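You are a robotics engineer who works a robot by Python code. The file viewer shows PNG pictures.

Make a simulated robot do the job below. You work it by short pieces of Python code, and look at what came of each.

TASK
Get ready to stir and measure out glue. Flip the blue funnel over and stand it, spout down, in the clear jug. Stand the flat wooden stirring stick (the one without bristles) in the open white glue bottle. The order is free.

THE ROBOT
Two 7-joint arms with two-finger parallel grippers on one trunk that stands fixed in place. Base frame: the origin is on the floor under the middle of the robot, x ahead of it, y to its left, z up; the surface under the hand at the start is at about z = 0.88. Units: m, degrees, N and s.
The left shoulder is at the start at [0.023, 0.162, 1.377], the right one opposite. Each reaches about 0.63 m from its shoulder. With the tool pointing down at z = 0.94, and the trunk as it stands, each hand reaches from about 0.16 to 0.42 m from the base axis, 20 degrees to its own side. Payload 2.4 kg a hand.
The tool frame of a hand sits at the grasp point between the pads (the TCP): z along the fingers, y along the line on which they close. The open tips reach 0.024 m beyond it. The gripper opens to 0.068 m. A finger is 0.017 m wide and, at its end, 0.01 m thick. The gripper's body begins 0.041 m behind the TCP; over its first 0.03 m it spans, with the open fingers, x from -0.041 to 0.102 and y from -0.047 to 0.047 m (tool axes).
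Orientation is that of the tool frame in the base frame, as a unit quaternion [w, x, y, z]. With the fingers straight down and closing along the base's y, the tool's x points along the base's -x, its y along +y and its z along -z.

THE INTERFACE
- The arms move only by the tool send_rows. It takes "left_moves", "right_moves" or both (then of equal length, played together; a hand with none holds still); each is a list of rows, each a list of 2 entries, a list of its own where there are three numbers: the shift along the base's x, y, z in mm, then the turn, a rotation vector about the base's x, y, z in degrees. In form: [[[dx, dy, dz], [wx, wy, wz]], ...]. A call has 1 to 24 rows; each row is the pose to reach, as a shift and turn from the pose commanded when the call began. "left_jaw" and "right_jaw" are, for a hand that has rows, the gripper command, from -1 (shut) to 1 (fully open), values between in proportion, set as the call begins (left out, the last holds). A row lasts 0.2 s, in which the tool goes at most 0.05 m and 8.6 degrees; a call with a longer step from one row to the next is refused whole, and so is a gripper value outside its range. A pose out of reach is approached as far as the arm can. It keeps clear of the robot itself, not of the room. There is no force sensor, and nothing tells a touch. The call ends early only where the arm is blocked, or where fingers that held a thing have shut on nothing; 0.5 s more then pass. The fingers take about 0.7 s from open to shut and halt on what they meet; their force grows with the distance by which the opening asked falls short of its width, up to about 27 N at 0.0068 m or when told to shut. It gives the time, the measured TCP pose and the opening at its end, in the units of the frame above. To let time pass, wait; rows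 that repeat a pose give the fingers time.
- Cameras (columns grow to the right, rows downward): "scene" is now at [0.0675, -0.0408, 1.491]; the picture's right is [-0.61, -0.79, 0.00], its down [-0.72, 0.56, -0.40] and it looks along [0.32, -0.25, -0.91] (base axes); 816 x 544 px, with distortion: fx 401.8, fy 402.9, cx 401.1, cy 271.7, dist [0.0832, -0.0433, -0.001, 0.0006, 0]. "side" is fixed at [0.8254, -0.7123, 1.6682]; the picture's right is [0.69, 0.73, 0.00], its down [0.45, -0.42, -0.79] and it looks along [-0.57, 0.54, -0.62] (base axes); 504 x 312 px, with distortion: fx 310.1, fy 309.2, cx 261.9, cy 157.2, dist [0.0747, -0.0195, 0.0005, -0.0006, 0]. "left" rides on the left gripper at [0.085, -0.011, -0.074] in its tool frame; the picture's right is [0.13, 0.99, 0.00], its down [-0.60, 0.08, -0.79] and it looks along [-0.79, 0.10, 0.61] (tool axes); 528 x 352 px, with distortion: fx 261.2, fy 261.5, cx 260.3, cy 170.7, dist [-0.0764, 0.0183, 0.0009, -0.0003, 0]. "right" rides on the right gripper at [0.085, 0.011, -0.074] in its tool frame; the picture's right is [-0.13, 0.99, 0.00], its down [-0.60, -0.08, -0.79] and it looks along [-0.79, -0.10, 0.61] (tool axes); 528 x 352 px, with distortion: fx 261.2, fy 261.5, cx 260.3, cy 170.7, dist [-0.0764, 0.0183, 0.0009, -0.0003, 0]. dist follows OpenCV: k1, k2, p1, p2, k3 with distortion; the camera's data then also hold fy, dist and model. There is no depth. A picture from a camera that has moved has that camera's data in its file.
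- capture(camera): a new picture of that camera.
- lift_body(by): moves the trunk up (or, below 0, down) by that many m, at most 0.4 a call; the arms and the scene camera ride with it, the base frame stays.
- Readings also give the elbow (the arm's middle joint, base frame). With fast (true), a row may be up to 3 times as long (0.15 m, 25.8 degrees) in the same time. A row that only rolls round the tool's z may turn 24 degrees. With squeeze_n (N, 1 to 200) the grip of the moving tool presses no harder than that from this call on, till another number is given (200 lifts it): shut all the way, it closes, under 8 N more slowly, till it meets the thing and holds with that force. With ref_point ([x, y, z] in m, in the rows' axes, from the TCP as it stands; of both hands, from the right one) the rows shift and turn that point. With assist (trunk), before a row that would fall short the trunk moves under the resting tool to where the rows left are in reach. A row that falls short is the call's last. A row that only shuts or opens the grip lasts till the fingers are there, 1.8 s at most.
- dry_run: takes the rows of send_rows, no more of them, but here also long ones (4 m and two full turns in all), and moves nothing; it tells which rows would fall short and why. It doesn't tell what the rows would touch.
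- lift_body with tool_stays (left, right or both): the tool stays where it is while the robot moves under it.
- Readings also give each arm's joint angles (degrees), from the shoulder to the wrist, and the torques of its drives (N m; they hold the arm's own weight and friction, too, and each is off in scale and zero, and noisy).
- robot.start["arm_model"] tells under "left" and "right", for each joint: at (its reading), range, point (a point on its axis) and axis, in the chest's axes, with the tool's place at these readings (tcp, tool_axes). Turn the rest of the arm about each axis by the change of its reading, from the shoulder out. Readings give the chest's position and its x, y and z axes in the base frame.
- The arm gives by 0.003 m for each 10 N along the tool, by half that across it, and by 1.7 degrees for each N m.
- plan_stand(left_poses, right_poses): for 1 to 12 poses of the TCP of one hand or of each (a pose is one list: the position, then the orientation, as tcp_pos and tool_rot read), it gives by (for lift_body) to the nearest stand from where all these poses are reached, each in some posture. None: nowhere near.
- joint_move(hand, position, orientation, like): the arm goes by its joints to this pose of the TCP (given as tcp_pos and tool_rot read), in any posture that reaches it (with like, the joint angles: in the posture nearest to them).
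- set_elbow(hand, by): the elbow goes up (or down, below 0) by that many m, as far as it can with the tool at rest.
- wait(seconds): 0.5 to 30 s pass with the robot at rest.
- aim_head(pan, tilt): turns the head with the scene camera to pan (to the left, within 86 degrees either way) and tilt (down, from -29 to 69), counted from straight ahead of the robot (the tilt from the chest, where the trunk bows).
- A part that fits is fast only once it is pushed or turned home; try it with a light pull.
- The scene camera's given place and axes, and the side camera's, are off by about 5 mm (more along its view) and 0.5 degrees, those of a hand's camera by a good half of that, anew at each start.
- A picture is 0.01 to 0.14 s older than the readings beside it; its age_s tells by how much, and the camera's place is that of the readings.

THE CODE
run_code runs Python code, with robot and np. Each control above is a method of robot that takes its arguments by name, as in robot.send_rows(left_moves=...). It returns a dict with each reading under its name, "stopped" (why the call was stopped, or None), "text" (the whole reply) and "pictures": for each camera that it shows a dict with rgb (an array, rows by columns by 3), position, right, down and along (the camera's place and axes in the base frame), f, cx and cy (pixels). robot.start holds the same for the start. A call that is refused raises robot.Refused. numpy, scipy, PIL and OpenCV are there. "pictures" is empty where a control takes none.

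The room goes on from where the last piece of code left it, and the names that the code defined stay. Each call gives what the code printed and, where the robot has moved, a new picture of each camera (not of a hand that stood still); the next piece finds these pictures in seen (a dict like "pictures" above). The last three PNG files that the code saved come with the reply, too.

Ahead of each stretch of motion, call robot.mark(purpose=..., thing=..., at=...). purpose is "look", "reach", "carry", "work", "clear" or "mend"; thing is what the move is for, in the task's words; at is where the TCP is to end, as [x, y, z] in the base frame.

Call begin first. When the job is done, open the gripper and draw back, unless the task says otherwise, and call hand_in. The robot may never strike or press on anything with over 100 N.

Request:
begin()

```text
The code runs in /workdir/runs/start0.
time: 0.0
left_tcp_pos: [0.3861, -0.0285, 1.4217]
left_tool_rot: [-0.001, 0.0, 1.0, 0.001]
left_grip_width: 0.0682
left_joint angles: [119.9, -9.1, -85.0, 31.5, -73.9, 114.1, -134.6]
left_joint torques: [9.37, 1.51, 2.82, 0.03, 0.02, 0.06, -0.02]
left_elbow: [0.2244, 0.0955, 1.4896]
right_tcp_pos: [0.2196, -0.3055, 1.3962]
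right_tool_rot: [-0.001, 0.0, 1.0, 0.001]
right_grip_width: 0.068
right_joint angles: [19.0, 128.5, 1.4, 111.6, 132.3, -95.2, 17.7]
right_joint torques: [2.38, 4.66, 2.46, -2.12, 0.08, -0.02, -0.02]
right_elbow: [-0.0009, -0.349, 1.5271]
trunk travel left (down, up): [-0.589, 0.26]
chest position: [0.0088, -0.0036, 1.377]
chest axes: [[0.9999, -0.0002, -0.0159], [0.0002, 1.0, 0.0023], [0.0159, -0.0023, 0.9999]]
head pan, tilt: [-37.9, 65.9]
at 0 s; pictures: scene, right, left, side
```

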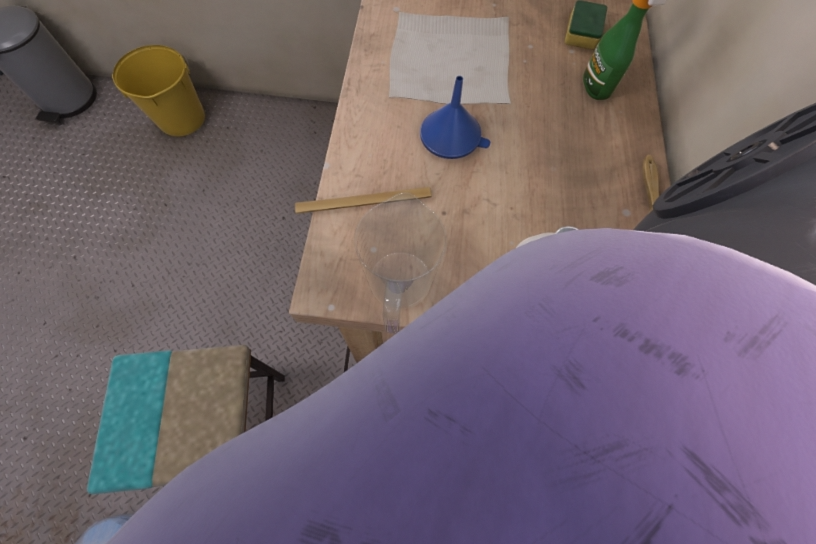

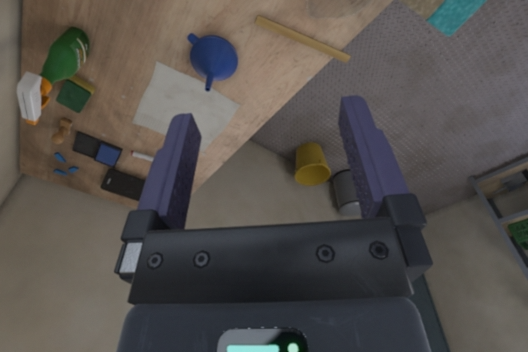

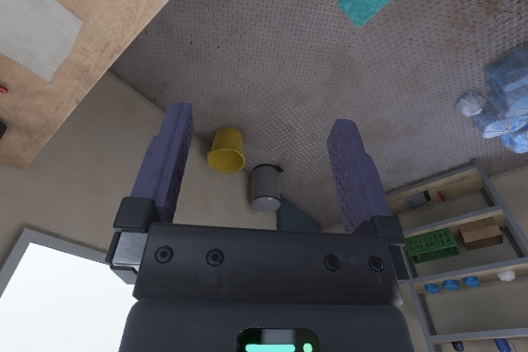

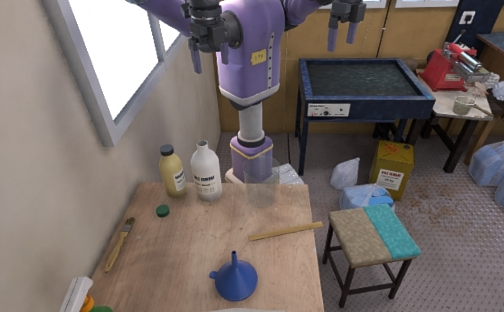

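```python
import json, os
from PIL import Image
s=robot.start
for k,v in s.items():
    if k not in('pictures','text'): print(k,v)
for c,p in s['pictures'].items():
    print(c,{k:v for k,v in p.items() if k!='rgb'})
def sv(p,name,box=None,sc=3):
    im=Image.fromarray(np.asarray(p['rgb']).astype('uint8'))
    if box: im=im.crop(box)
    im=im.resize((int(im.width*sc),int(im.height*sc)),Image.LANCZOS); im.save(name)
sv(s['pictures']['scene'],'a.png',(270,0,700,360),3)
sv(s['pictures']['side'],'b.png',(60,110,360,312),4)
sv(s['pictures']['right'],'c.png',None,2.5)
print([m for m in dir(robot) if not m.startswith('_')])
```

```text
stopped None
time 0.0
left_tcp_pos [0.3861, -0.0285, 1.4217]
left_tool_rot [-0.001, 0.0, 1.0, 0.001]
left_grip_width 0.0682
left_joint angles [119.9, -9.1, -85.0, 31.5, -73.9, 114.1, -134.6]
left_joint torques [9.37, 1.51, 2.82, 0.03, 0.02, 0.06, -0.02]
left_elbow [0.2244, 0.0955, 1.4896]
right_tcp_pos [0.2196, -0.3055, 1.3962]
right_tool_rot [-0.001, 0.0, 1.0, 0.001]
right_grip_width 0.068
right_joint angles [19.0, 128.5, 1.4, 111.6, 132.3, -95.2, 17.7]
right_joint torques [2.38, 4.66, 2.46, -2.12, 0.08, -0.02, -0.02]
right_elbow [-0.0009, -0.349, 1.5271]
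trunk travel left (down, up) [-0.589, 0.26]
chest position [0.0088, -0.0036, 1.377]
chest axes [[0.9999, -0.0002, -0.0159], [0.0002, 1.0, 0.0023], [0.0159, -0.0023, 0.9999]]
head pan, tilt [-37.9, 65.9]
arm_model {'left': {'at': [119.93, -9.15, -85.04, 31.51, -73.93, 114.08, -134.58], 'range': [[-66.0, 170.0], [-23.0, 147.0], [-147.0, 147.0], [2.0, 144.0], [-164.0, 164.0], [-115.0, 115.0], [-172.0, 172.0]], 'point': [[0.0152, 0.1042, 0.0], [0.0152, 0.1654, -0.0001], [0.0765, 0.1541, 0.0355], [0.2147, 0.1019, 0.1185], [0.2752, 0.0758, 0.1551], [0.3704, -0.0216, 0.2184], [0.3714, -0.0217, 0.1634]], 'axis': [[0.0, -1.0, 0.0023], [-0.5019, 0.002, 0.8649], [-0.8539, 0.1579, -0.4959], [0.4882, -0.0874, -0.8684], [-0.6337, 0.6486, -0.4216], [0.7118, 0.7023, 0.0107], [-0.0181, 0.0032, 0.9998]], 'slides': [False, False, False, False, False, False, False], 'tcp': [0.3734, -0.0221, 0.0524], 'tool_axes': [[-0.9998, -0.0007, -0.0181], [-0.0006, 1.0, -0.0032], [0.0181, -0.0032, -0.9998]]}, 'right': {'at': [19.03, 128.5, 1.4, 111.58, 132.31, -95.16, 17.66], 'range': [[-66.0, 170.0], [-23.0, 147.0], [-147.0, 147.0], [2.0, 144.0], [-164.0, 164.0], [-115.0, 115.0], [-172.0, 172.0]], 'point': [[0.0152, -0.0979, 0.0005], [0.0152, -0.1591, 0.0007], [0.0005, -0.2152, 0.043], [-0.0093, -0.3455, 0.1508], [0.0617, -0.3431, 0.176], [0.2039, -0.2977, 0.1919], [0.2049, -0.2979, 0.1369]], 'axis': [[0.0, -1.0, 0.0023], [-0.9442, -0.0007, -0.3294], [-0.2051, -0.7813, 0.5895], [-0.2808, 0.624, 0.7292], [0.9473, 0.3022, 0.1062], [0.3029, -0.953, 0.009], [0.0184, -0.0036, -0.9998]], 'slides': [False, False, False, False, False, False, False], 'tcp': [0.2069, -0.2983, 0.026], 'tool_axes': [[-0.9998, 0.0003, -0.0184], [0.0003, 1.0, -0.0036], [0.0184, -0.0036, -0.9998]]}}
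scene {'position': array([ 0.0675, -0.0408,  1.491 ]), 'right': array([-6.139e-01, -7.894e-01,  3.000e-04]), 'down': array([-0.722 ,  0.5613, -0.4045]), 'along': array([ 0.3191, -0.2485, -0.9145]), 'f': 401.8, 'cx': 401.1, 'cy': 271.7, 'fy': 402.9, 'dist': array([ 0.0832, -0.0433, -0.001 ,  0.0006,  0.    ]), 'model': 'radial', 'age_s': 0.017}
right {'position': array([ 0.1372, -0.2947,  1.4718]), 'right': array([0.1304, 0.9915, 0.001 ]), 'down': array([ 0.6044, -0.0802,  0.7926]), 'along': array([ 0.7859, -0.1027, -0.6098]), 'f': 261.2, 'cx': 260.3, 'cy': 170.7, 'fy': 261.5, 'dist': array([-0.0764,  0.0183,  0.0009, -0.0003,  0.    ]), 'model': 'radial', 'age_s': 0.039}
left {'position': array([ 0.3024, -0.0401,  1.4968]), 'right': array([-0.1298,  0.9916,  0.0011]), 'down': array([0.6041, 0.0782, 0.793 ]), 'along': array([ 0.7862,  0.1036, -0.6092]), 'f': 261.2, 'cx': 260.3, 'cy': 170.7, 'fy': 261.5, 'dist': array([-0.0764,  0.0183,  0.0009, -0.0003,  0.    ]), 'model': 'radial', 'age_s': 0.032}
side {'position': array([ 0.8254, -0.7123,  1.6682]), 'right': array([0.6868, 0.7268, 0.    ]), 'down': array([ 0.4473, -0.4227, -0.7882]), 'along': array([-0.5729,  0.5413, -0.6155]), 'f': 310.1, 'cx': 261.9, 'cy': 157.2, 'fy': 309.2, 'dist': array([ 0.0747, -0.0195,  0.0005, -0.0006,  0.    ]), 'model': 'radial', 'age_s': 0.029}
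['Refused', 'start']
at 0 s; pictures: a.png, b.png, c.png
```

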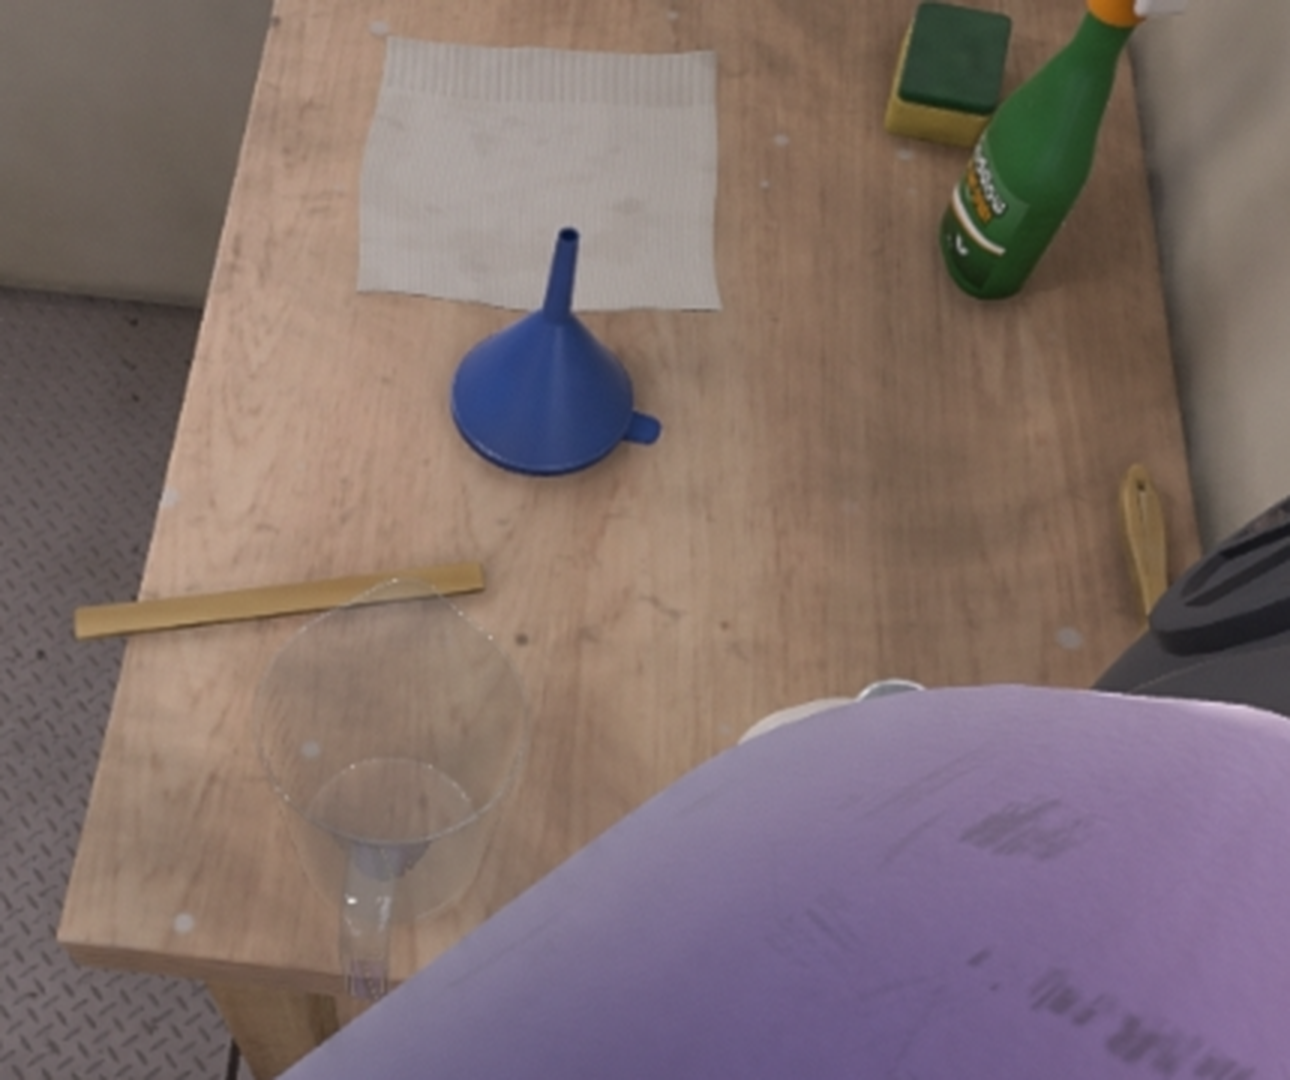

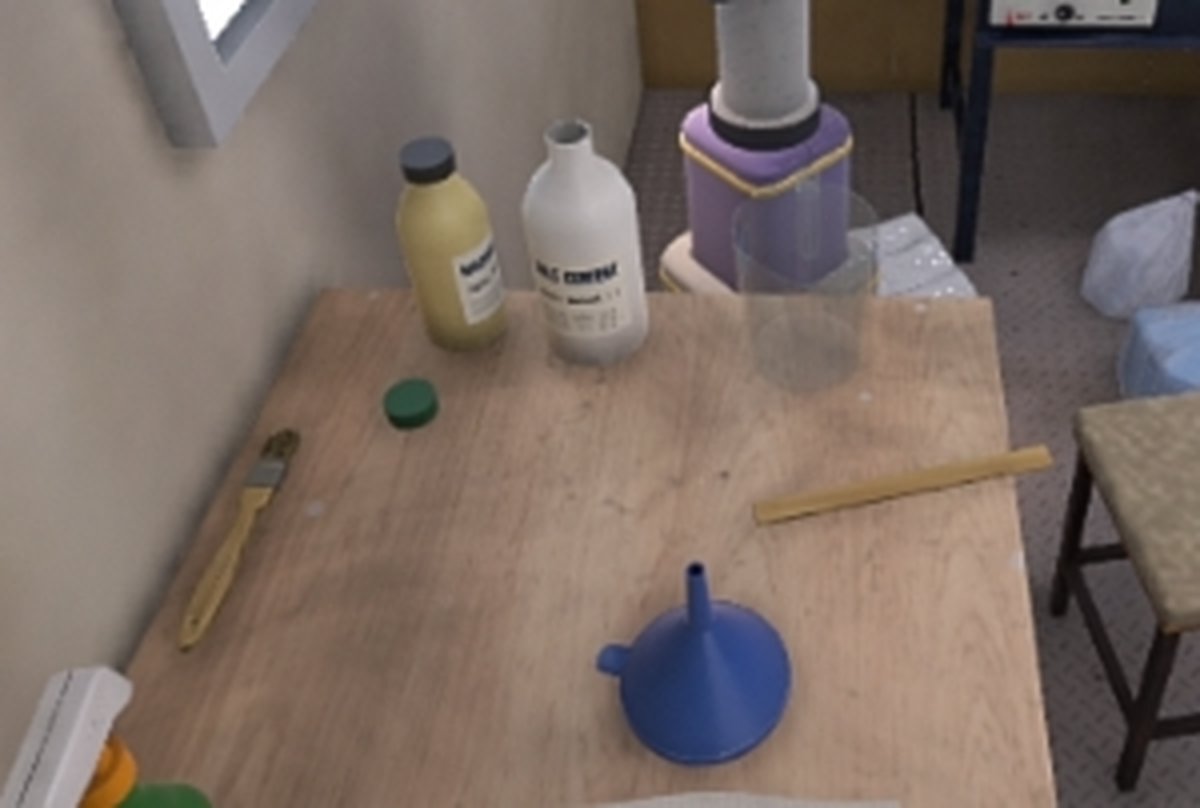

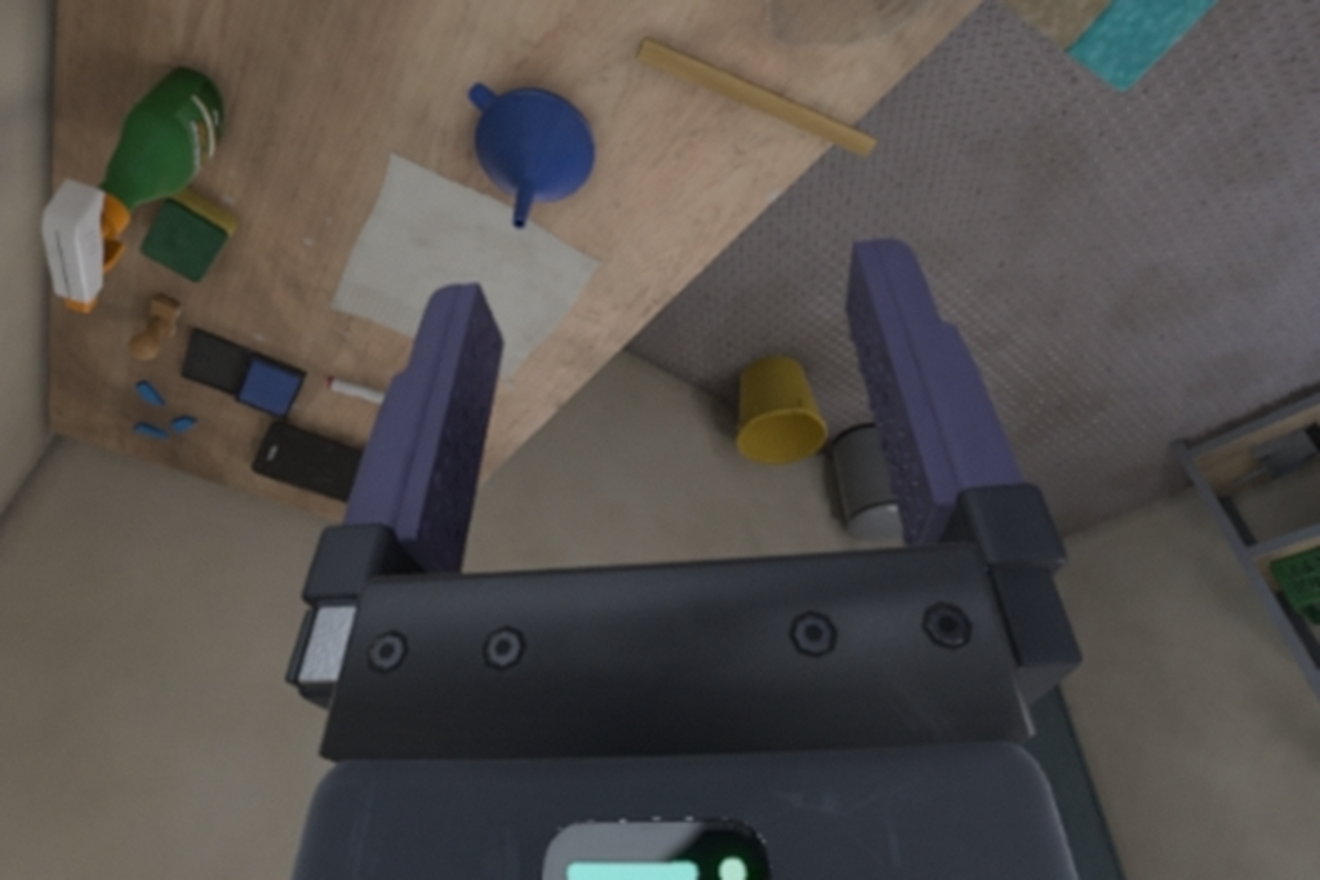

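```python
import cv2
from scipy.spatial.transform import Rotation as Rot
from scipy.optimize import least_squares
np.set_printoptions(precision=4,suppress=True,linewidth=160)
def Kd(p): return np.array([[p['f'],0,p['cx']],[0,p.get('fy',p['f']),p['cy']],[0,0,1.]]),np.array(p.get('dist',np.zeros(5)),float)
def Rc(p):
    M=np.array([p['right'],p['down'],p['along']],float); u,_,vt=np.linalg.svd(M); return u@vt
def ray(p,uv):
    K,d=Kd(p); x=cv2.undistortPointsIter(np.array([[uv]],float),K,d,None,None,(3,50,1e-9))[0,0]
    v=Rc(p).T@np.array([x[0],x[1],1]); return np.array(p['position'],float),v/np.linalg.norm(v)
def proj(p,X):
    K,d=Kd(p); X=np.atleast_2d(X).astype(float); Xc=(X-np.array(p['position']))@Rc(p).T
    return cv2.projectPoints(Xc,np.zeros(3),np.zeros(3),K,d)[0][:,0]
def onz(p,uv,z):
    o,v=ray(p,uv); return o+v*(z-o[2])/v[2]
def tri(*obs):
    A=np.zeros((3,3));b=np.zeros(3);rs=[ray(p,uv) for p,uv in obs]
    for o,v in rs:
        M=np.eye(3)-np.outer(v,v);A+=M;b+=M@o
    X=np.linalg.solve(A,b)
    return X,[round(1000*np.linalg.norm(np.cross(X-o,v)),1) for o,v in rs]
P0=s['pictures'];S0,D0,R0=P0['scene'],P0['side'],P0['right']
fa=lambda x,y:(270+(x+.5)/3-.5,(y+.5)/3-.5)
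fb=lambda x,y:(60+(x+.5)/4-.5,110+(y+.5)/4-.5)
fc=lambda x,y:((x+.5)/2.5-.5,(y+.5)/2.5-.5)
print('spout tip',tri((S0,fa(568,235)),(D0,fb(695,569)),(R0,fc(519,223))))
print('tab',tri((S0,fa(659,430)),(D0,fb(599,659)),(R0,fc(474,88))))
print('stick in',tri((S0,fa(483,576)),(D0,fb(756,514)),(R0,fc(641,50))))
print('stick out',tri((S0,fa(76,623)),(D0,fb(1050,456)),(R0,fc(873,147))))
print('table corner',tri((S0,fa(59,939)),(D0,fb(991,298))))
print('spot',tri((S0,fa(183,923)),(D0,fb(921,308))))
print('spot2',tri((S0,fa(310,749)),(D0,fb(866,396))))
print('spot3',tri((S0,fa(521,639)),(D0,fb(724,473))))
print('spot4',tri((S0,fa(1069,637)),(D0,fb(315,509))))
print('bottle mouth',tri((S0,fa(892,700)),(D0,fb(568,131))))
```

```text
spout tip (array([ 0.4419, -0.4471,  1.0147]), [np.float64(3.8), np.float64(1.4), np.float64(3.7)])
tab (array([ 0.3799, -0.4886,  0.8923]), [np.float64(5.1), np.float64(1.8), np.float64(5.3)])
stick in (array([ 0.3656, -0.3353,  0.8948]), [np.float64(3.4), np.float64(1.9), np.float64(2.6)])
stick out (array([ 0.4827, -0.1291,  0.8937]), [np.float64(3.7), np.float64(2.4), np.float64(4.1)])
table corner (array([ 0.3312, -0.0215,  0.8909]), [np.float64(3.6), np.float64(3.6)])
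spot (array([ 0.2977, -0.0775,  0.8922]), [np.float64(2.3), np.float64(2.3)])
spot2 (array([ 0.3386, -0.1898,  0.8927]), [np.float64(2.1), np.float64(2.1)])
spot3 (array([ 0.3198, -0.328 ,  0.894 ]), [np.float64(1.4), np.float64(1.4)])
spot4 (array([ 0.13  , -0.5712,  0.8925]), [np.float64(1.9), np.float64(1.9)])
bottle mouth (array([ 0.1269, -0.3087,  1.1137]), [np.float64(0.4), np.float64(0.4)])
at 0 s; pictures: none, as the robot has not moved
```

```python
from PIL import ImageDraw, ImageOps
def zoom(p,name,box,sc=8,pts=None,curves=None,grid=10,ac=False):
    im=Image.fromarray(np.asarray(p['rgb']).astype('uint8')).crop(box)
    if ac: im=ImageOps.autocontrast(im,cutoff=0.3,preserve_tone=True)
    im=im.resize((int(im.width*sc),int(im.height*sc)),Image.BICUBIC); d=ImageDraw.Draw(im)
    T=lambda u:((u[0]-box[0]+.5)*sc,(u[1]-box[1]+.5)*sc)
    if grid:
        for x in range((box[0]//grid+1)*grid,box[2],grid):
            X=T((x,0))[0]; d.line([X,0,X,8],fill='yellow'); d.text((X+2,8),str(x),fill='yellow')
        for y in range((box[1]//grid+1)*grid,box[3],grid):
            Y=T((0,y))[1]; d.line([0,Y,8,Y],fill='yellow'); d.text((10,Y-5),str(y),fill='yellow')
    if pts is not None:
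        for u in proj(p,pts):
            X,Y=T(u); d.ellipse([X-2,Y-2,X+2,Y+2],fill='red')
    for c in curves or []:
        for u in proj(p,c):
            X,Y=T(u); d.ellipse([X-1,Y-1,X+1,Y+1],fill='lime')
    if name: im.save(name)
    return im
zoom(S0,'a.png',(345,180,465,340),7,ac=True)
zoom(D0,'b.png',(180,130,300,220),9,ac=True)
zoom(S0,'c.png',(410,65,500,165),10)
```

```text
at 0 s; pictures: a.png, b.png, c.png
```

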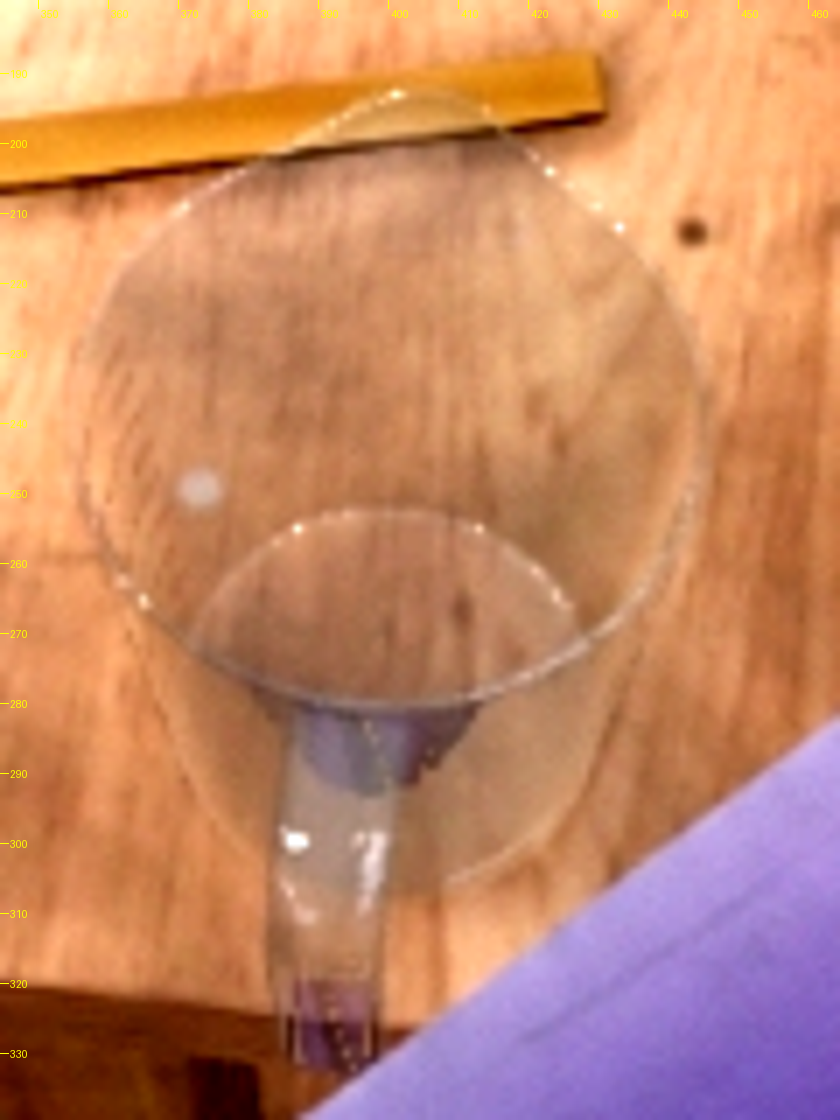

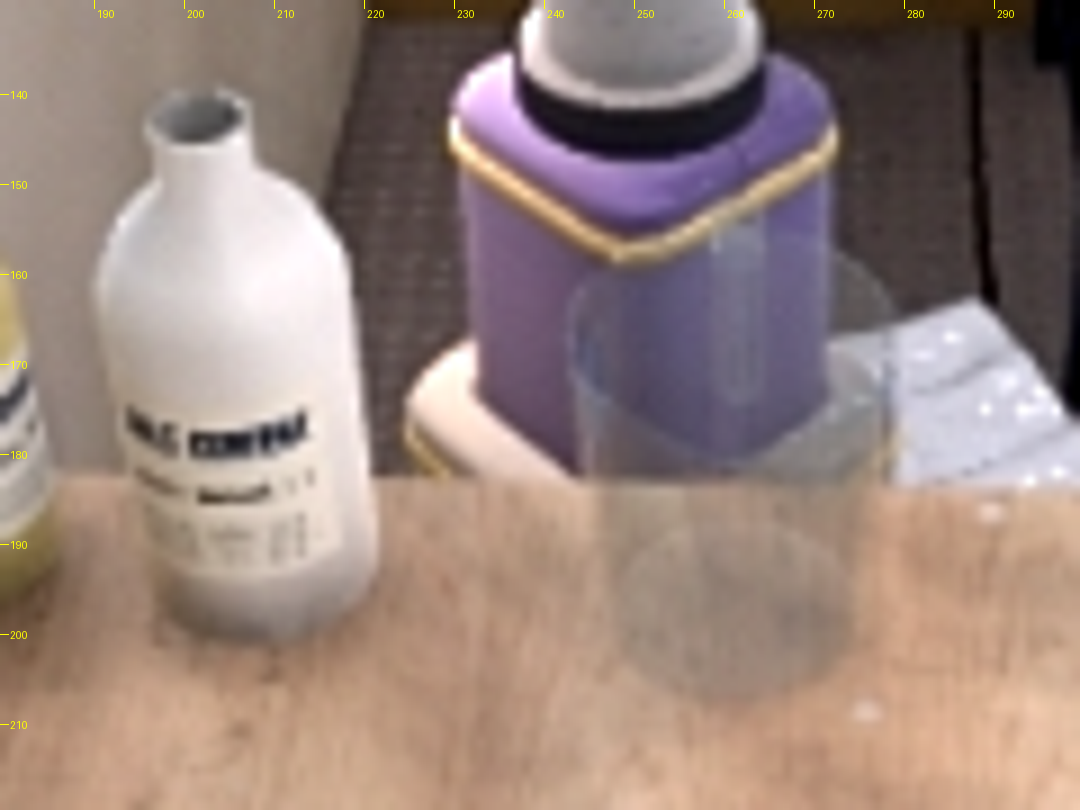

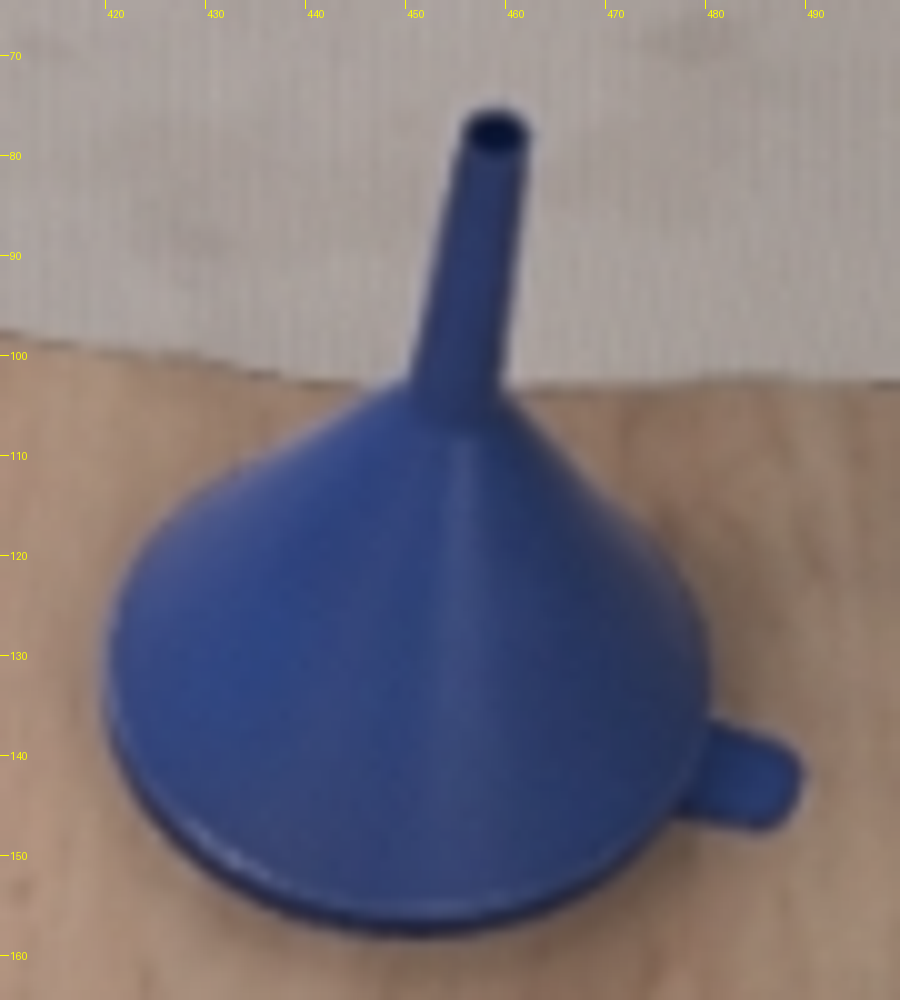

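```python
def adj(p,x):
    q=dict(p); R=Rot.from_rotvec(x[3:]).as_matrix()
    q['position']=np.array(p['position'])+x[:3]
    for k in('right','down','along'): q[k]=R@np.array(p[k])
    return q
obs=[({'S':fa(568,235),'D':fb(695,569),'R':fc(519,223)},None),
({'S':fa(659,430),'D':fb(599,659),'R':fc(474,88)},0.002),
({'S':fa(483,576),'D':fb(756,514),'R':fc(641,50)},0.003),
({'S':fa(76,623),'D':fb(1050,456),'R':fc(873,147)},0.003),
({'S':fa(59,939),'D':fb(991,298)},0),({'S':fa(183,923),'D':fb(921,308)},0),({'S':fa(310,749),'D':fb(866,396)},0),
({'S':fa(521,639),'D':fb(724,473)},0),({'S':fa(1069,637),'D':fb(315,509)},0),
({'S':fa(358,291),'R':fc(599,263)},0.001),({'S':fa(721,308),'R':fc(392,154)},0.001),({'S':fa(716,51),'R':fc(332,305)},0.001),({'S':fa(781,140),'R':fc(309,241)},0)]
cams={'S':S0,'D':D0,'R':R0}
X0=np.array([tri(*[(cams[c],u) for c,u in o.items()])[0] for o,_ in obs])
def res(x):
    cs={c:adj(cams[c],x[6*i:6*i+6]) for i,c in enumerate('SDR')}; zt=x[18]; X=x[19:].reshape(-1,3); r=[]
    for i,c in enumerate('SDR'):
        k=0.6 if c=='R' else 1
        r+=list(x[6*i:6*i+3]/(0.004*k))+list(x[6*i+3:6*i+6]/np.radians(0.35*k))
    for (o,h),Xi in zip(obs,X):
        for c,u in o.items(): r+=list((proj(cs[c],Xi)[0]-u)/0.5)
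        if h is not None: r.append((Xi[2]-zt-h)/0.001)
    return np.array(r)
sol=least_squares(res,np.r_[np.zeros(18),0.89,X0.ravel()],x_scale=0.01)
x=sol.x;print(sol.cost,x[:18].reshape(3,6),x[18]);print(x[19:].reshape(-1,3))
S1,D1,R1=[adj(cams[c],x[6*i:6*i+6]) for i,c in enumerate('SDR')];ZT=x[18];camadj=x[:18].reshape(3,6)
def circ(c,r,n=90):
    t=np.linspace(0,2*np.pi,n,endpoint=False);return np.array(c)+r*np.c_[np.cos(t),np.sin(t),0*t]
def fitc(pts):
    pts=np.array(pts);f=least_squares(lambda c:np.linalg.norm(pts[:,:2]-c[:2],axis=1)-c[2],np.r_[pts[:,:2].mean(0),.05]);return f.x,np.abs(f.fun).max()
Z=lambda box,sc:(lambda x,y:(box[0]+x/sc-.5,box[1]+y/sc-.5))
za,zb,zc=Z((345,180),7),Z((180,130),9),Z((410,65),10)
print('funnel base',fitc([onz(S1,zc(*u),ZT) for u in[(115,745),(190,860),(300,922),(420,938),(540,918),(640,855)]]))
print('jug base S',fitc([onz(S1,za(*u),ZT+.002) for u in[(297,527),(390,510),(478,527),(557,602),(215,595),(215,832),(470,878),(570,815)]]))
print('jug base D',fitc([onz(D1,zb(*u),ZT) for u in[(612,620),(650,675),(735,703),(820,675),(858,615)]]))
for z in(1.0,1.02,1.03,1.04,1.05):
  print(z,'rim S',fitc([onz(S1,za(*u),z) for u in[(80,400),(90,510),(143,601),(250,680),(380,706),(520,678),(640,595),(695,490),(708,400),(670,290),(120,275)]]),
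   'D',fitc([onz(D1,zb(*u),z) for u in[(570,330),(590,285),(600,395),(840,255),(890,300),(900,350),(870,400)]]))
print('bottle base',fitc([onz(D1,zb(*u),ZT+.004) for u in[(152,580),(190,625),(265,643),(340,615),(378,555)]]))
for z in(1.09,1.10,1.11): print(z,onz(D1,zb(198,117),z),np.linalg.norm(onz(D1,zb(155,117),z)-onz(D1,zb(242,117),z)))
for nm,u in dict(c1=(991,298),c2=(322,289),e1=(1057,805),e2=(125,670),cap=(411,410),yb=(468,325),brush1=(285,435),brush2=(187,650)).items(): print(nm,onz(D1,fb(*u),ZT))
print('spray',onz(S1,fa(985,255),ZT))
```

```text
9.981911989467887 [[ 0.0014  0.0011 -0.0017  0.0069  0.004  -0.0007]
 [ 0.0007  0.0007 -0.0022 -0.003  -0.0017  0.0014]
 [-0.0008 -0.0007  0.0014 -0.0026 -0.0014 -0.0005]] 0.8832829526612285
[[ 0.4438 -0.4482  1.0087]
 [ 0.3812 -0.4901  0.8852]
 [ 0.3671 -0.3358  0.8864]
 [ 0.4851 -0.1277  0.8866]
 [ 0.3303 -0.0187  0.883 ]
 [ 0.2973 -0.0745  0.8833]
 [ 0.3385 -0.1876  0.8834]
 [ 0.3197 -0.3267  0.8837]
 [ 0.128  -0.5716  0.883 ]
 [ 0.5902 -0.4138  0.8839]
 [ 0.4305 -0.5898  0.8842]
 [ 0.6072 -0.7506  0.8845]
 [ 0.5152 -0.7271  0.8832]]
funnel base (array([ 0.4445, -0.4482,  0.0566]), np.float64(0.00031158017148660844))
jug base S (array([ 0.2672, -0.1884,  0.0491]), np.float64(0.0017896266712683698))
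jug base D (array([ 0.2649, -0.1874,  0.0477]), np.float64(0.0008621039771838784))
1.0 rim S (array([ 0.2771, -0.1987,  0.062 ]), np.float64(0.0009012853464515774)) D (array([ 0.2438, -0.1669,  0.0615]), np.float64(0.0008040510664691636))
1.02 rim S (array([ 0.2686, -0.1922,  0.0595]), np.float64(0.0008644489645351361)) D (array([ 0.2613, -0.1833,  0.0596]), np.float64(0.0007799071425209081))
1.03 rim S (array([ 0.2643, -0.189 ,  0.0582]), np.float64(0.0008460307736067665)) D (array([ 0.27  , -0.1914,  0.0587]), np.float64(0.0007678351807612338))
1.04 rim S (array([ 0.2601, -0.1857,  0.057 ]), np.float64(0.0008276125827303138)) D (array([ 0.2788, -0.1996,  0.0578]), np.float64(0.0007557632187963348))
1.05 rim S (array([ 0.2558, -0.1825,  0.0557]), np.float64(0.0008091943917677355)) D (array([ 0.2875, -0.2078,  0.0568]), np.float64(0.0007436912567486825))
bottle base (array([ 0.1212, -0.3057,  0.0438]), np.float64(0.0012769907042513295))
1.09 [ 0.1048 -0.2974  1.09  ] 0.030651182208264204
1.1 [ 0.1173 -0.3046  1.1   ] 0.030119088339153194
1.11 [ 0.1298 -0.3118  1.11  ] 0.029586994470042108
c1 [ 0.3322 -0.0181  0.8833]
c2 [-0.0991 -0.455   0.8833]
e1 [ 0.6549 -0.3407  0.8833]
e2 [ 0.1658 -0.721   0.8833]
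cap [ 0.0894 -0.4705  0.8833]
yb [ 0.0339 -0.3842  0.8833]
brush1 [ 0.0437 -0.5559  0.8833]
brush2 [ 0.1797 -0.6862  0.8833]
spray [ 0.3547 -0.7545  0.8833]
at 0 s; pictures: none, as the robot has not moved
```

```python
AM=s['arm_model']
def Rq(q): return Rot.from_quat([q[1],q[2],q[3],q[0]]).as_matrix()
def qR(R): x,y,z,w=Rot.from_matrix(R).as_quat(); return [float(w),float(x),float(y),float(z)]
def rod(a,t):
    K=np.array([[0,-a[2],a[1]],[a[2],0,-a[0]],[-a[1],a[0],0]]);return np.eye(3)+np.sin(t)*K+(1-np.cos(t))*K@K
CH0=np.array(s['chest position']);CA=np.array(s['chest axes']).T
for h in AM:
    AM[h]['ax']=[np.array(a)/np.linalg.norm(a) for a in AM[h]['axis']];AM[h]['pt']=np.array(AM[h]['point'])
def fk(h,q,dz=0,ch=None):
    m=AM[h];R=np.eye(3);t=np.zeros(3);pts=[];axs=[]
    for i in range(7):
        pts.append(R@m['pt'][i]+t);axs.append(R@m['ax'][i])
        Ri=rod(m['ax'][i],np.radians(q[i]-m['at'][i]));t=t+R@(m['pt'][i]-Ri@m['pt'][i]);R=R@Ri
    c=CH0+[0,0,dz] if ch is None else np.array(ch)
    return c+CA@(R@m['tcp']+t),CA@R@np.array(m['tool_axes']).T,c+np.array(pts)@CA.T,np.array(axs)@CA.T
for h in AM:
    p,R,pts,_=fk(h,s[h+'_joint angles']);print(p,R,pts)
def tool(az,pitch,roll=0):
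    # z along azimuth az, pitched down by pitch; roll 0: camera (tool x) below/behind
    a,t=np.radians([az,pitch]);z=np.array([np.cos(a)*np.cos(t),np.sin(a)*np.cos(t),-np.sin(t)]);y=np.array([-np.sin(a),np.cos(a),0]);x=np.cross(y,z)
    return np.c_[x,y,z]@rod([0,0,1],np.radians(roll))
def row(p0,R0_,p,R): return [list(map(float,(np.array(p)-p0)*1000)),list(map(float,Rot.from_matrix(R@R0_.T).as_rotvec(degrees=True)))]
r=robot.dry_run(right_moves=[row(np.array(s['right_tcp_pos']),Rq(s['right_tool_rot']),[0.40,-0.42,1.15],tool(-34,30))])
print(r)
print(robot.plan_stand(right_poses=[[0.444,-0.448,0.985]+qR(tool(-34,30))]))
for nm,u in dict(win1=(110,147),win2=(40,0),win3=(190,20)).items():
    o,v=ray(D1,u);n=np.array([1,1,0])/2**.5
    for vv in(-0.40,-0.37): print(nm,o+v*(vv-n@o)/(n@v))
zoom(D0,'a.png',(100,0,400,200),4,grid=20)
```

```text
[ 0.383  -0.0257  1.4234] [[-1.     -0.0005  0.001 ]
 [-0.0005  1.     -0.0021]
 [-0.001  -0.0021 -1.    ]] [[ 0.024   0.1006  1.377 ]
 [ 0.024   0.1618  1.377 ]
 [ 0.0859  0.1505  1.4116]
 [ 0.2255  0.0982  1.4922]
 [ 0.2866  0.0721  1.5278]
 [ 0.3829 -0.0254  1.5894]
 [ 0.3829 -0.0254  1.5344]]
[ 0.2159 -0.302   1.3989] [[-1.      0.0009  0.0011]
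 [ 0.001   1.     -0.0018]
 [-0.0011 -0.0018 -1.    ]] [[ 0.024  -0.1015  1.377 ]
 [ 0.024  -0.1627  1.3771]
 [ 0.01   -0.2189  1.4195]
 [ 0.0019 -0.3494  1.5271]
 [ 0.0733 -0.3471  1.5512]
 [ 0.2158 -0.3017  1.5648]
 [ 0.2158 -0.3018  1.5098]]
{'stopped': None, 'text': 'every row is in reach', 'every row is in reach': '', 'pictures': {}}
{'stopped': None, 'text': 'by: -0.2', 'by': -0.2, 'pictures': {}}
win1 [-0.0461 -0.5196  1.1033]
win1 [ 0.0083 -0.5316  1.1384]
win2 [-0.0195 -0.5462  1.5092]
win2 [ 0.0333 -0.5565  1.519 ]
win3 [-0.8887  0.323   1.1568]
win3 [-0.7818  0.2585  1.1886]
at 0 s; pictures: scene, side, a.png
```

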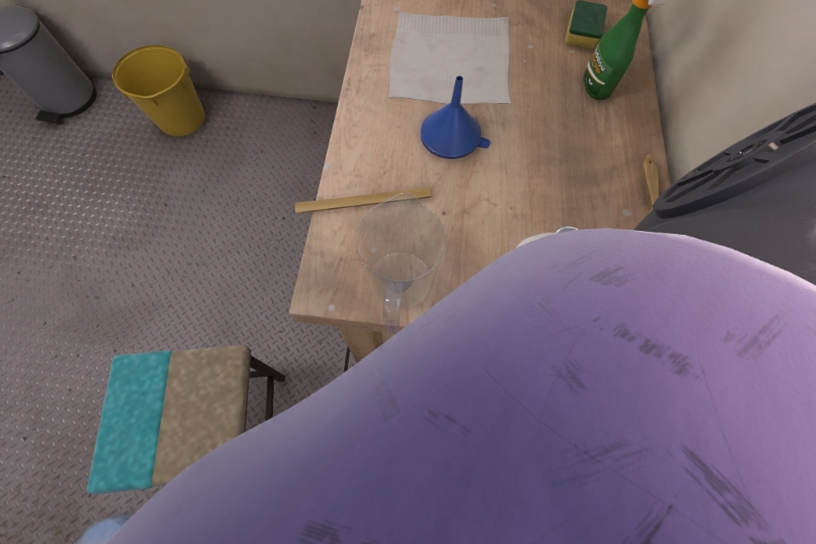

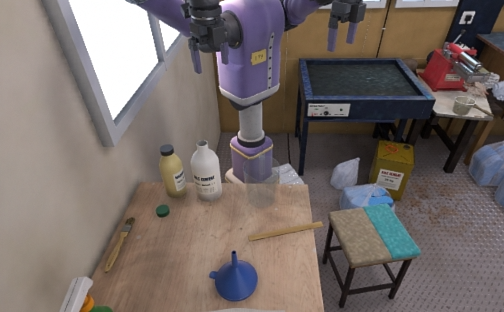

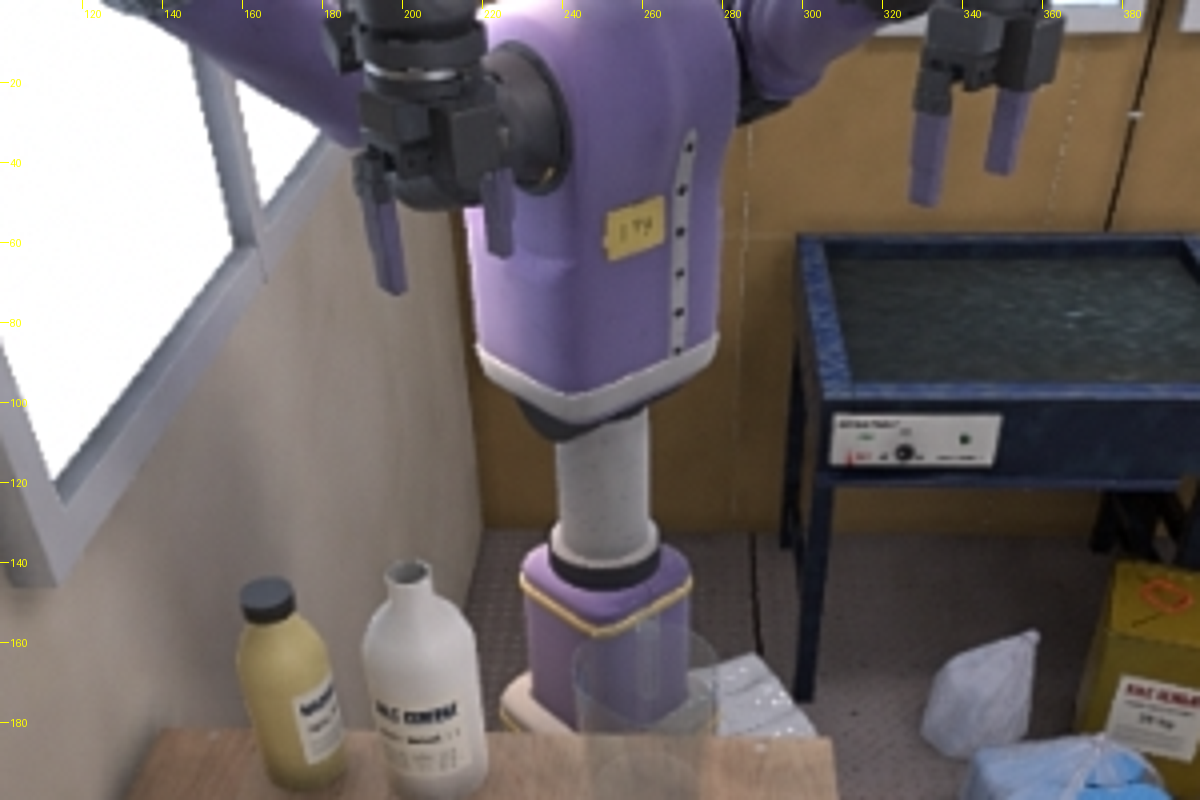

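```python
FUN=np.array([0.4442,-0.4482]);JUG=np.array([0.2665,-0.189]);BOT=np.array([0.1215,-0.306]);YB=np.array([0.034,-0.384])
LIM={h:np.array(AM[h]['range']) for h in AM}
def jac(h,q,dz):
    p,R,pts,ax=fk(h,q,dz);return p,R,pts,np.r_[np.cross(ax,p-pts).T,0.2*ax.T]
def ik(h,p,R,q0,dz,n=40):
    q=np.array(q0,float)
    for i in range(n):
        pc,Rc_,pts,J=jac(h,q,dz);e=np.r_[p-pc,0.2*Rot.from_matrix(R@Rc_.T).as_rotvec()]
        if np.linalg.norm(e)<2e-5: return q,0
        d=np.degrees(J.T@np.linalg.solve(J@J.T+1e-5*np.eye(6),e));m=np.abs(d).max()
        q+=d*min(1,20/m)
    return q,np.linalg.norm(e)
def marg(h,q): return np.minimum(q-LIM[h][:,0],LIM[h][:,1]-q).min()
wrap=lambda q:(q+180)%360-180
def variants(q):
    out=[]
    for w in(0,1):
        a=q.copy()
        if w: a[4]+=180;a[5]=-a[5];a[6]+=180
        out.append(wrap(a))
    return out
def family(h,p,R,dz,seed=None,step=6):
    p=np.array(p,float);out=[]
    for sd in ([seed] if seed is not None else [])+[[40,50,0,70,0,40,0],[80,20,-40,70,60,60,0],[20,90,30,70,-60,-60,0],[90,40,60,70,-60,60,90]]:
        q,e=ik(h,p,R,sd,dz,80)
        if e<1e-3 and wrap(q)[3]>0: break
    else: return []
    for sg in(1,-1):
        qq=q.copy();prev=None
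        for i in range(70):
            J=jac(h,qq,dz)[3];n=np.linalg.svd(J)[2][-1]
            if prev is None: n=n*sg*np.sign(n[2])
            elif n@prev<0: n=-n
            prev=n;qq,e=ik(h,p,R,qq+step*n,dz,10)
            if e>1e-3: break
            out+=[a for a in variants(qq) if marg(h,a)>0]
    return out
def spheres(h,q,dz):
    p,R,pts,_=fk(h,q,dz);S=[]
    for t in np.linspace(.2,1,6): S.append(np.r_[pts[1]+t*(pts[3]-pts[1]),.055])
    for t in np.linspace(.15,1,7): S.append(np.r_[pts[3]+t*(pts[5]-pts[3]),.05])
    return np.r_[S,hand_sph(p,R)]
def hand_sph(p,R):
    S=[np.r_[p+R@[0,0,z],.045] for z in(-.13,-.1)]
    for x in(-.026,.01,.05,.088):
        for y in(-.032,0,.032):
            for z in(-.056,-.085): S.append(np.r_[p+R@[x,y,z],.018])
    return np.array(S)
def dcyl(S,c,r,zt):
    a=np.linalg.norm(S[:,:2]-c,axis=1)-r;b=S[:,2]-zt
    return (np.hypot(np.maximum(a,0),np.maximum(b,0))+np.minimum(np.maximum(a,b),0)-S[:,3]).min()
def clear(S):
    return dict(bot=min(dcyl(S,BOT,.045,1.06),dcyl(S,BOT,.018,1.105)),yb=dcyl(S,YB,.04,1.08),jug=dcyl(S,JUG,.066,1.028),wall=((S[:,0]+S[:,1])/2**.5+.385-S[:,3]).min(),tab=(S[:,2]-S[:,3]-ZT).min())
fm=lambda d:{k:int(v*1000) for k,v in d.items()}
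import time;t0=time.time()
for dz in(-0.08,-0.12,-0.16):
  for az in(-34,-50):
    for pit in(20,30,40):
        F=family('right',np.r_[FUN,.987],tool(az,pit),dz)
        if not F: print(dz,az,pit,None);continue
        sc=[min(clear(spheres('right',q,dz))[k] for k in('bot','jug','wall','yb')) for q in F]
        q=F[int(np.argmax(sc))];print(dz,az,pit,len(F),q.round(),fm(clear(spheres('right',q,dz))),'worst',round(min(sc),3))
print(time.time()-t0)
```

```text
-0.08 -34 20 201 [  74.   44. -147.   54.  -11.  -43.  162.] {'bot': 62, 'yb': 134, 'jug': 60, 'wall': 233, 'tab': 22} worst -0.047
-0.08 -34 30 106 [  78.   48. -143.   57.   -2.  -31.  149.] {'bot': 76, 'yb': 142, 'jug': 79, 'wall': 228, 'tab': 37} worst -0.044
-0.08 -34 40 167 [  83.   17.  147.   55.  -22.  -21. -119.] {'bot': 113, 'yb': 194, 'jug': 92, 'wall': 251, 'tab': 54} worst -0.033
-0.08 -50 20 190 [  70.   40. -135.   49.   11.  -49.  143.] {'bot': 64, 'yb': 139, 'jug': 40, 'wall': 236, 'tab': 22} worst -0.031
-0.08 -50 30 174 [  79.   40. -146.   53.   26.  -40.  139.] {'bot': 87, 'yb': 159, 'jug': 63, 'wall': 237, 'tab': 37} worst -0.029
-0.08 -50 40 170 [  82.   41. -147.   51.   44.  -31.  121.] {'bot': 100, 'yb': 166, 'jug': 88, 'wall': 237, 'tab': 54} worst -0.017
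-0.12 -34 20 160 [  85.   52. -147.   67.   -9.  -45.  153.] {'bot': 59, 'yb': 122, 'jug': 63, 'wall': 216, 'tab': 22} worst -0.055
-0.12 -34 30 102 [  90.   54. -146.   69.    3.  -33.  139.] {'bot': 71, 'yb': 128, 'jug': 79, 'wall': 208, 'tab': 37} worst -0.063
-0.12 -34 40 158 [  94.   16.  146.   66.  -26.  -23. -121.] {'bot': 114, 'yb': 184, 'jug': 92, 'wall': 252, 'tab': 54} worst -0.065
-0.12 -50 20 162 [  82.   46. -139.   63.   13.  -54.  140.] {'bot': 61, 'yb': 126, 'jug': 42, 'wall': 233, 'tab': 22} worst -0.066
-0.12 -50 30 162 [  83.   51. -131.   65.   22.  -47.  124.] {'bot': 66, 'yb': 124, 'jug': 63, 'wall': 223, 'tab': 37} worst -0.061
-0.12 -50 40 155 [  92.   48. -145.   63.   44.  -37.  115.] {'bot': 86, 'yb': 145, 'jug': 88, 'wall': 232, 'tab': 54} worst -0.049
-0.16 -34 20 103 [  96.   58. -147.   77.   -6.  -45.  142.] {'bot': 49, 'yb': 97, 'jug': 63, 'wall': 192, 'tab': 22} worst -0.079
-0.16 -34 30 98 [ 100.   14.  146.   77.   -8.  -34. -139.] {'bot': 95, 'yb': 165, 'jug': 69, 'wall': 253, 'tab': 37} worst -0.078
-0.16 -34 40 149 [ 104.   16.  147.   73.  -31.  -22. -122.] {'bot': 98, 'yb': 165, 'jug': 92, 'wall': 252, 'tab': 54} worst -0.067
-0.16 -50 20 151 [  93.   50. -145.   74.   15.  -57.  136.] {'bot': 48, 'yb': 110, 'jug': 43, 'wall': 226, 'tab': 22} worst -0.077
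-0.16 -50 30 163 [  98.   52. -145.   74.   28.  -48.  125.] {'bot': 57, 'yb': 115, 'jug': 63, 'wall': 219, 'tab': 37} worst -0.072
-0.16 -50 40 152 [ 102.   11.  147.   70.    9.   -8. -147.] {'bot': 102, 'yb': 168, 'jug': 81, 'wall': 255, 'tab': 54} worst -0.059
5.105807542800903
at 0 s; pictures: none, as the robot has not moved
```

```python
t0=time.time()
for phi in(0,20,35,50):
  for az in(-120,-150,180):
    line=[]
    for rel in(0.05,-0.05,-0.15,-0.25,-0.35):
        R=tool(az,phi,180);p=np.r_[BOT,1.377+rel]-R[:,2]*0.02
        F=family('right',p,R,0,step=8)
        F=[q for q in F if clear(spheres('right',q,0))['wall']>0.02]
        if not F: line.append('   -');continue
        q=max(F,key=lambda q:marg('right',q));line.append(f"{rel}: m{marg('right',q):.0f} {q.round().astype(int).tolist()} e{(fk('right',q)[2][3]-[0,0,1.377]).round(2).tolist()}")
    print(phi,az);[print('    ',l) for l in line]
print(time.time()-t0)
zoom(P0['left'],'a.png',(120,90,410,240),4,ac=True,grid=20)
zoom(S0,'b.png',(285,180,365,225),14)
```

```text
0 -120
     0.05: m1 [43, 20, -15, 143, 58, 110, -14] e[0.2, -0.24, -0.15]
     -0.05: m1 [11, 7, -9, 143, 59, 113, 19] e[0.09, -0.19, -0.23]
     -0.15: m8 [-9, -15, 3, 130, 66, 104, 61] e[0.01, -0.1, -0.23]
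     -0.25: m5 [-12, -18, 10, 107, 75, 105, 89] e[-0.0, -0.09, -0.23]
     -0.35: m7 [-4, -16, 19, 74, 82, 104, 116] e[0.03, -0.11, -0.23]
0 -150
     0.05: m20 [45, -1, 14, 122, 38, 95, 17] e[0.21, -0.16, -0.15]
     -0.05: m10 [26, -11, 20, 122, -136, -105, -142] e[0.15, -0.13, -0.2]
     -0.15: m3 [16, -20, 30, 111, 54, 110, 66] e[0.11, -0.09, -0.21]
     -0.25: m2 [79, -21, 141, 90, -1, 76, 146] e[0.24, -0.09, -0.07]
     -0.35: m12 [54, -11, 135, 51, 6, 91, 151] e[0.2, -0.14, -0.16]
0 180
     0.05: m14 [61, -6, 42, 105, 16, 101, 43] e[0.24, -0.16, -0.1]
     -0.05: m13 [117, -9, 134, 105, -13, 99, 133] e[0.25, -0.14, 0.09]
     -0.15: m13 [95, -8, 134, 94, 2, 94, 133] e[0.26, -0.15, 0.0]
     -0.25: m16 [73, -5, 131, 71, 17, 99, 136] e[0.25, -0.16, -0.09]
        -
20 -120
     0.05: m7 [58, 1, -3, 137, 55, 105, -15] e[0.24, -0.17, -0.11]
        -
     -0.15: m3 [0, -16, 5, 141, 76, 110, 46] e[0.05, -0.1, -0.23]
     -0.25: m6 [-12, -15, 8, 124, 92, 109, 77] e[-0.0, -0.1, -0.23]
     -0.35: m10 [-12, -13, 11, 98, -77, -104, -77] e[-0.0, -0.11, -0.23]
20 -150
     0.05: m15 [62, -6, 18, 119, 38, 100, 17] e[0.24, -0.15, -0.09]
     -0.05: m8 [41, -15, 25, 126, 47, 105, 34] e[0.19, -0.11, -0.16]
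     -0.15: m2 [24, -21, 31, 122, 62, 111, 58] e[0.13, -0.09, -0.2]
     -0.25: m8 [90, 51, -139, 107, 104, -107, 24] e[0.19, -0.34, -0.02]
     -0.35: m16 [66, 41, -130, 81, 97, -99, 16] e[0.19, -0.3, -0.1]
20 180
     0.05: m10 [83, -13, 52, 103, 15, 104, 56] e[0.26, -0.13, -0.02]
     -0.05: m13 [131, -10, 132, 110, -8, 91, 132] e[0.22, -0.14, 0.14]
     -0.15: m13 [109, -10, 133, 106, 8, 80, 131] e[0.26, -0.14, 0.06]
     -0.25: m14 [86, -9, 132, 91, 24, 79, 131] e[0.26, -0.15, -0.04]
     -0.35: m19 [63, -4, 128, 63, -142, -87, -42] e[0.23, -0.17, -0.13]
35 -120
        -
        -
        -
        -
        -
35 -150
     0.05: m11 [74, -10, 24, 117, 38, 104, 18] e[0.26, -0.13, -0.04]
     -0.05: m6 [51, -13, 27, 129, 50, 109, 28] e[0.22, -0.12, -0.13]
     -0.15: m2 [31, -21, 33, 130, 69, 113, 50] e[0.16, -0.09, -0.19]
     -0.25: m11 [96, 64, -135, 119, 96, -104, 25] e[0.15, -0.37, -0.01]
     -0.35: m21 [70, 53, -126, 98, 87, -92, 21] e[0.17, -0.34, -0.07]
35 180
     0.05: m10 [156, -11, 131, 103, -17, 105, 128] e[0.14, -0.14, 0.21]
     -0.05: m13 [144, -9, 134, 114, -7, 84, 135] e[0.18, -0.15, 0.18]
     -0.15: m14 [121, -9, 133, 115, 11, 69, 129] e[0.24, -0.14, 0.1]
     -0.25: m14 [96, 72, -133, 105, 109, -101, 28] e[0.12, -0.38, -0.01]
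     -0.35: m25 [66, 60, -118, 84, 104, -90, 20] e[0.14, -0.36, -0.07]
50 -120
        -
        -
        -
     -0.25: m1 [-55, 139, 5, 143, 77, -70, 25] e[0.19, -0.32, 0.08]
        -
50 -150
        -
     -0.05: m9 [6, 138, -3, 132, 130, -103, -2] e[0.04, -0.32, 0.18]
     -0.15: m7 [-15, 128, -4, 137, 113, -88, 12] e[0.09, -0.35, 0.13]
     -0.25: m14 [-49, 132, 2, 130, 100, -67, 21] e[0.16, -0.34, 0.08]
        -
50 180
     0.05: m8 [162, -14, 126, 104, -9, 99, 123] e[0.11, -0.12, 0.22]
     -0.05: m14 [155, -9, 133, 120, -5, 77, 133] e[0.14, -0.14, 0.21]
     -0.15: m14 [132, -9, 132, 125, 15, 57, 124] e[0.22, -0.14, 0.14]
     -0.25: m16 [100, 86, -128, 118, 99, -99, 32] e[0.07, -0.4, -0.01]
     -0.35: m33 [63, 73, -109, 101, 92, -82, 28] e[0.1, -0.38, -0.05]
5.48479151725769
at 0 s; pictures: a.png, b.png
```

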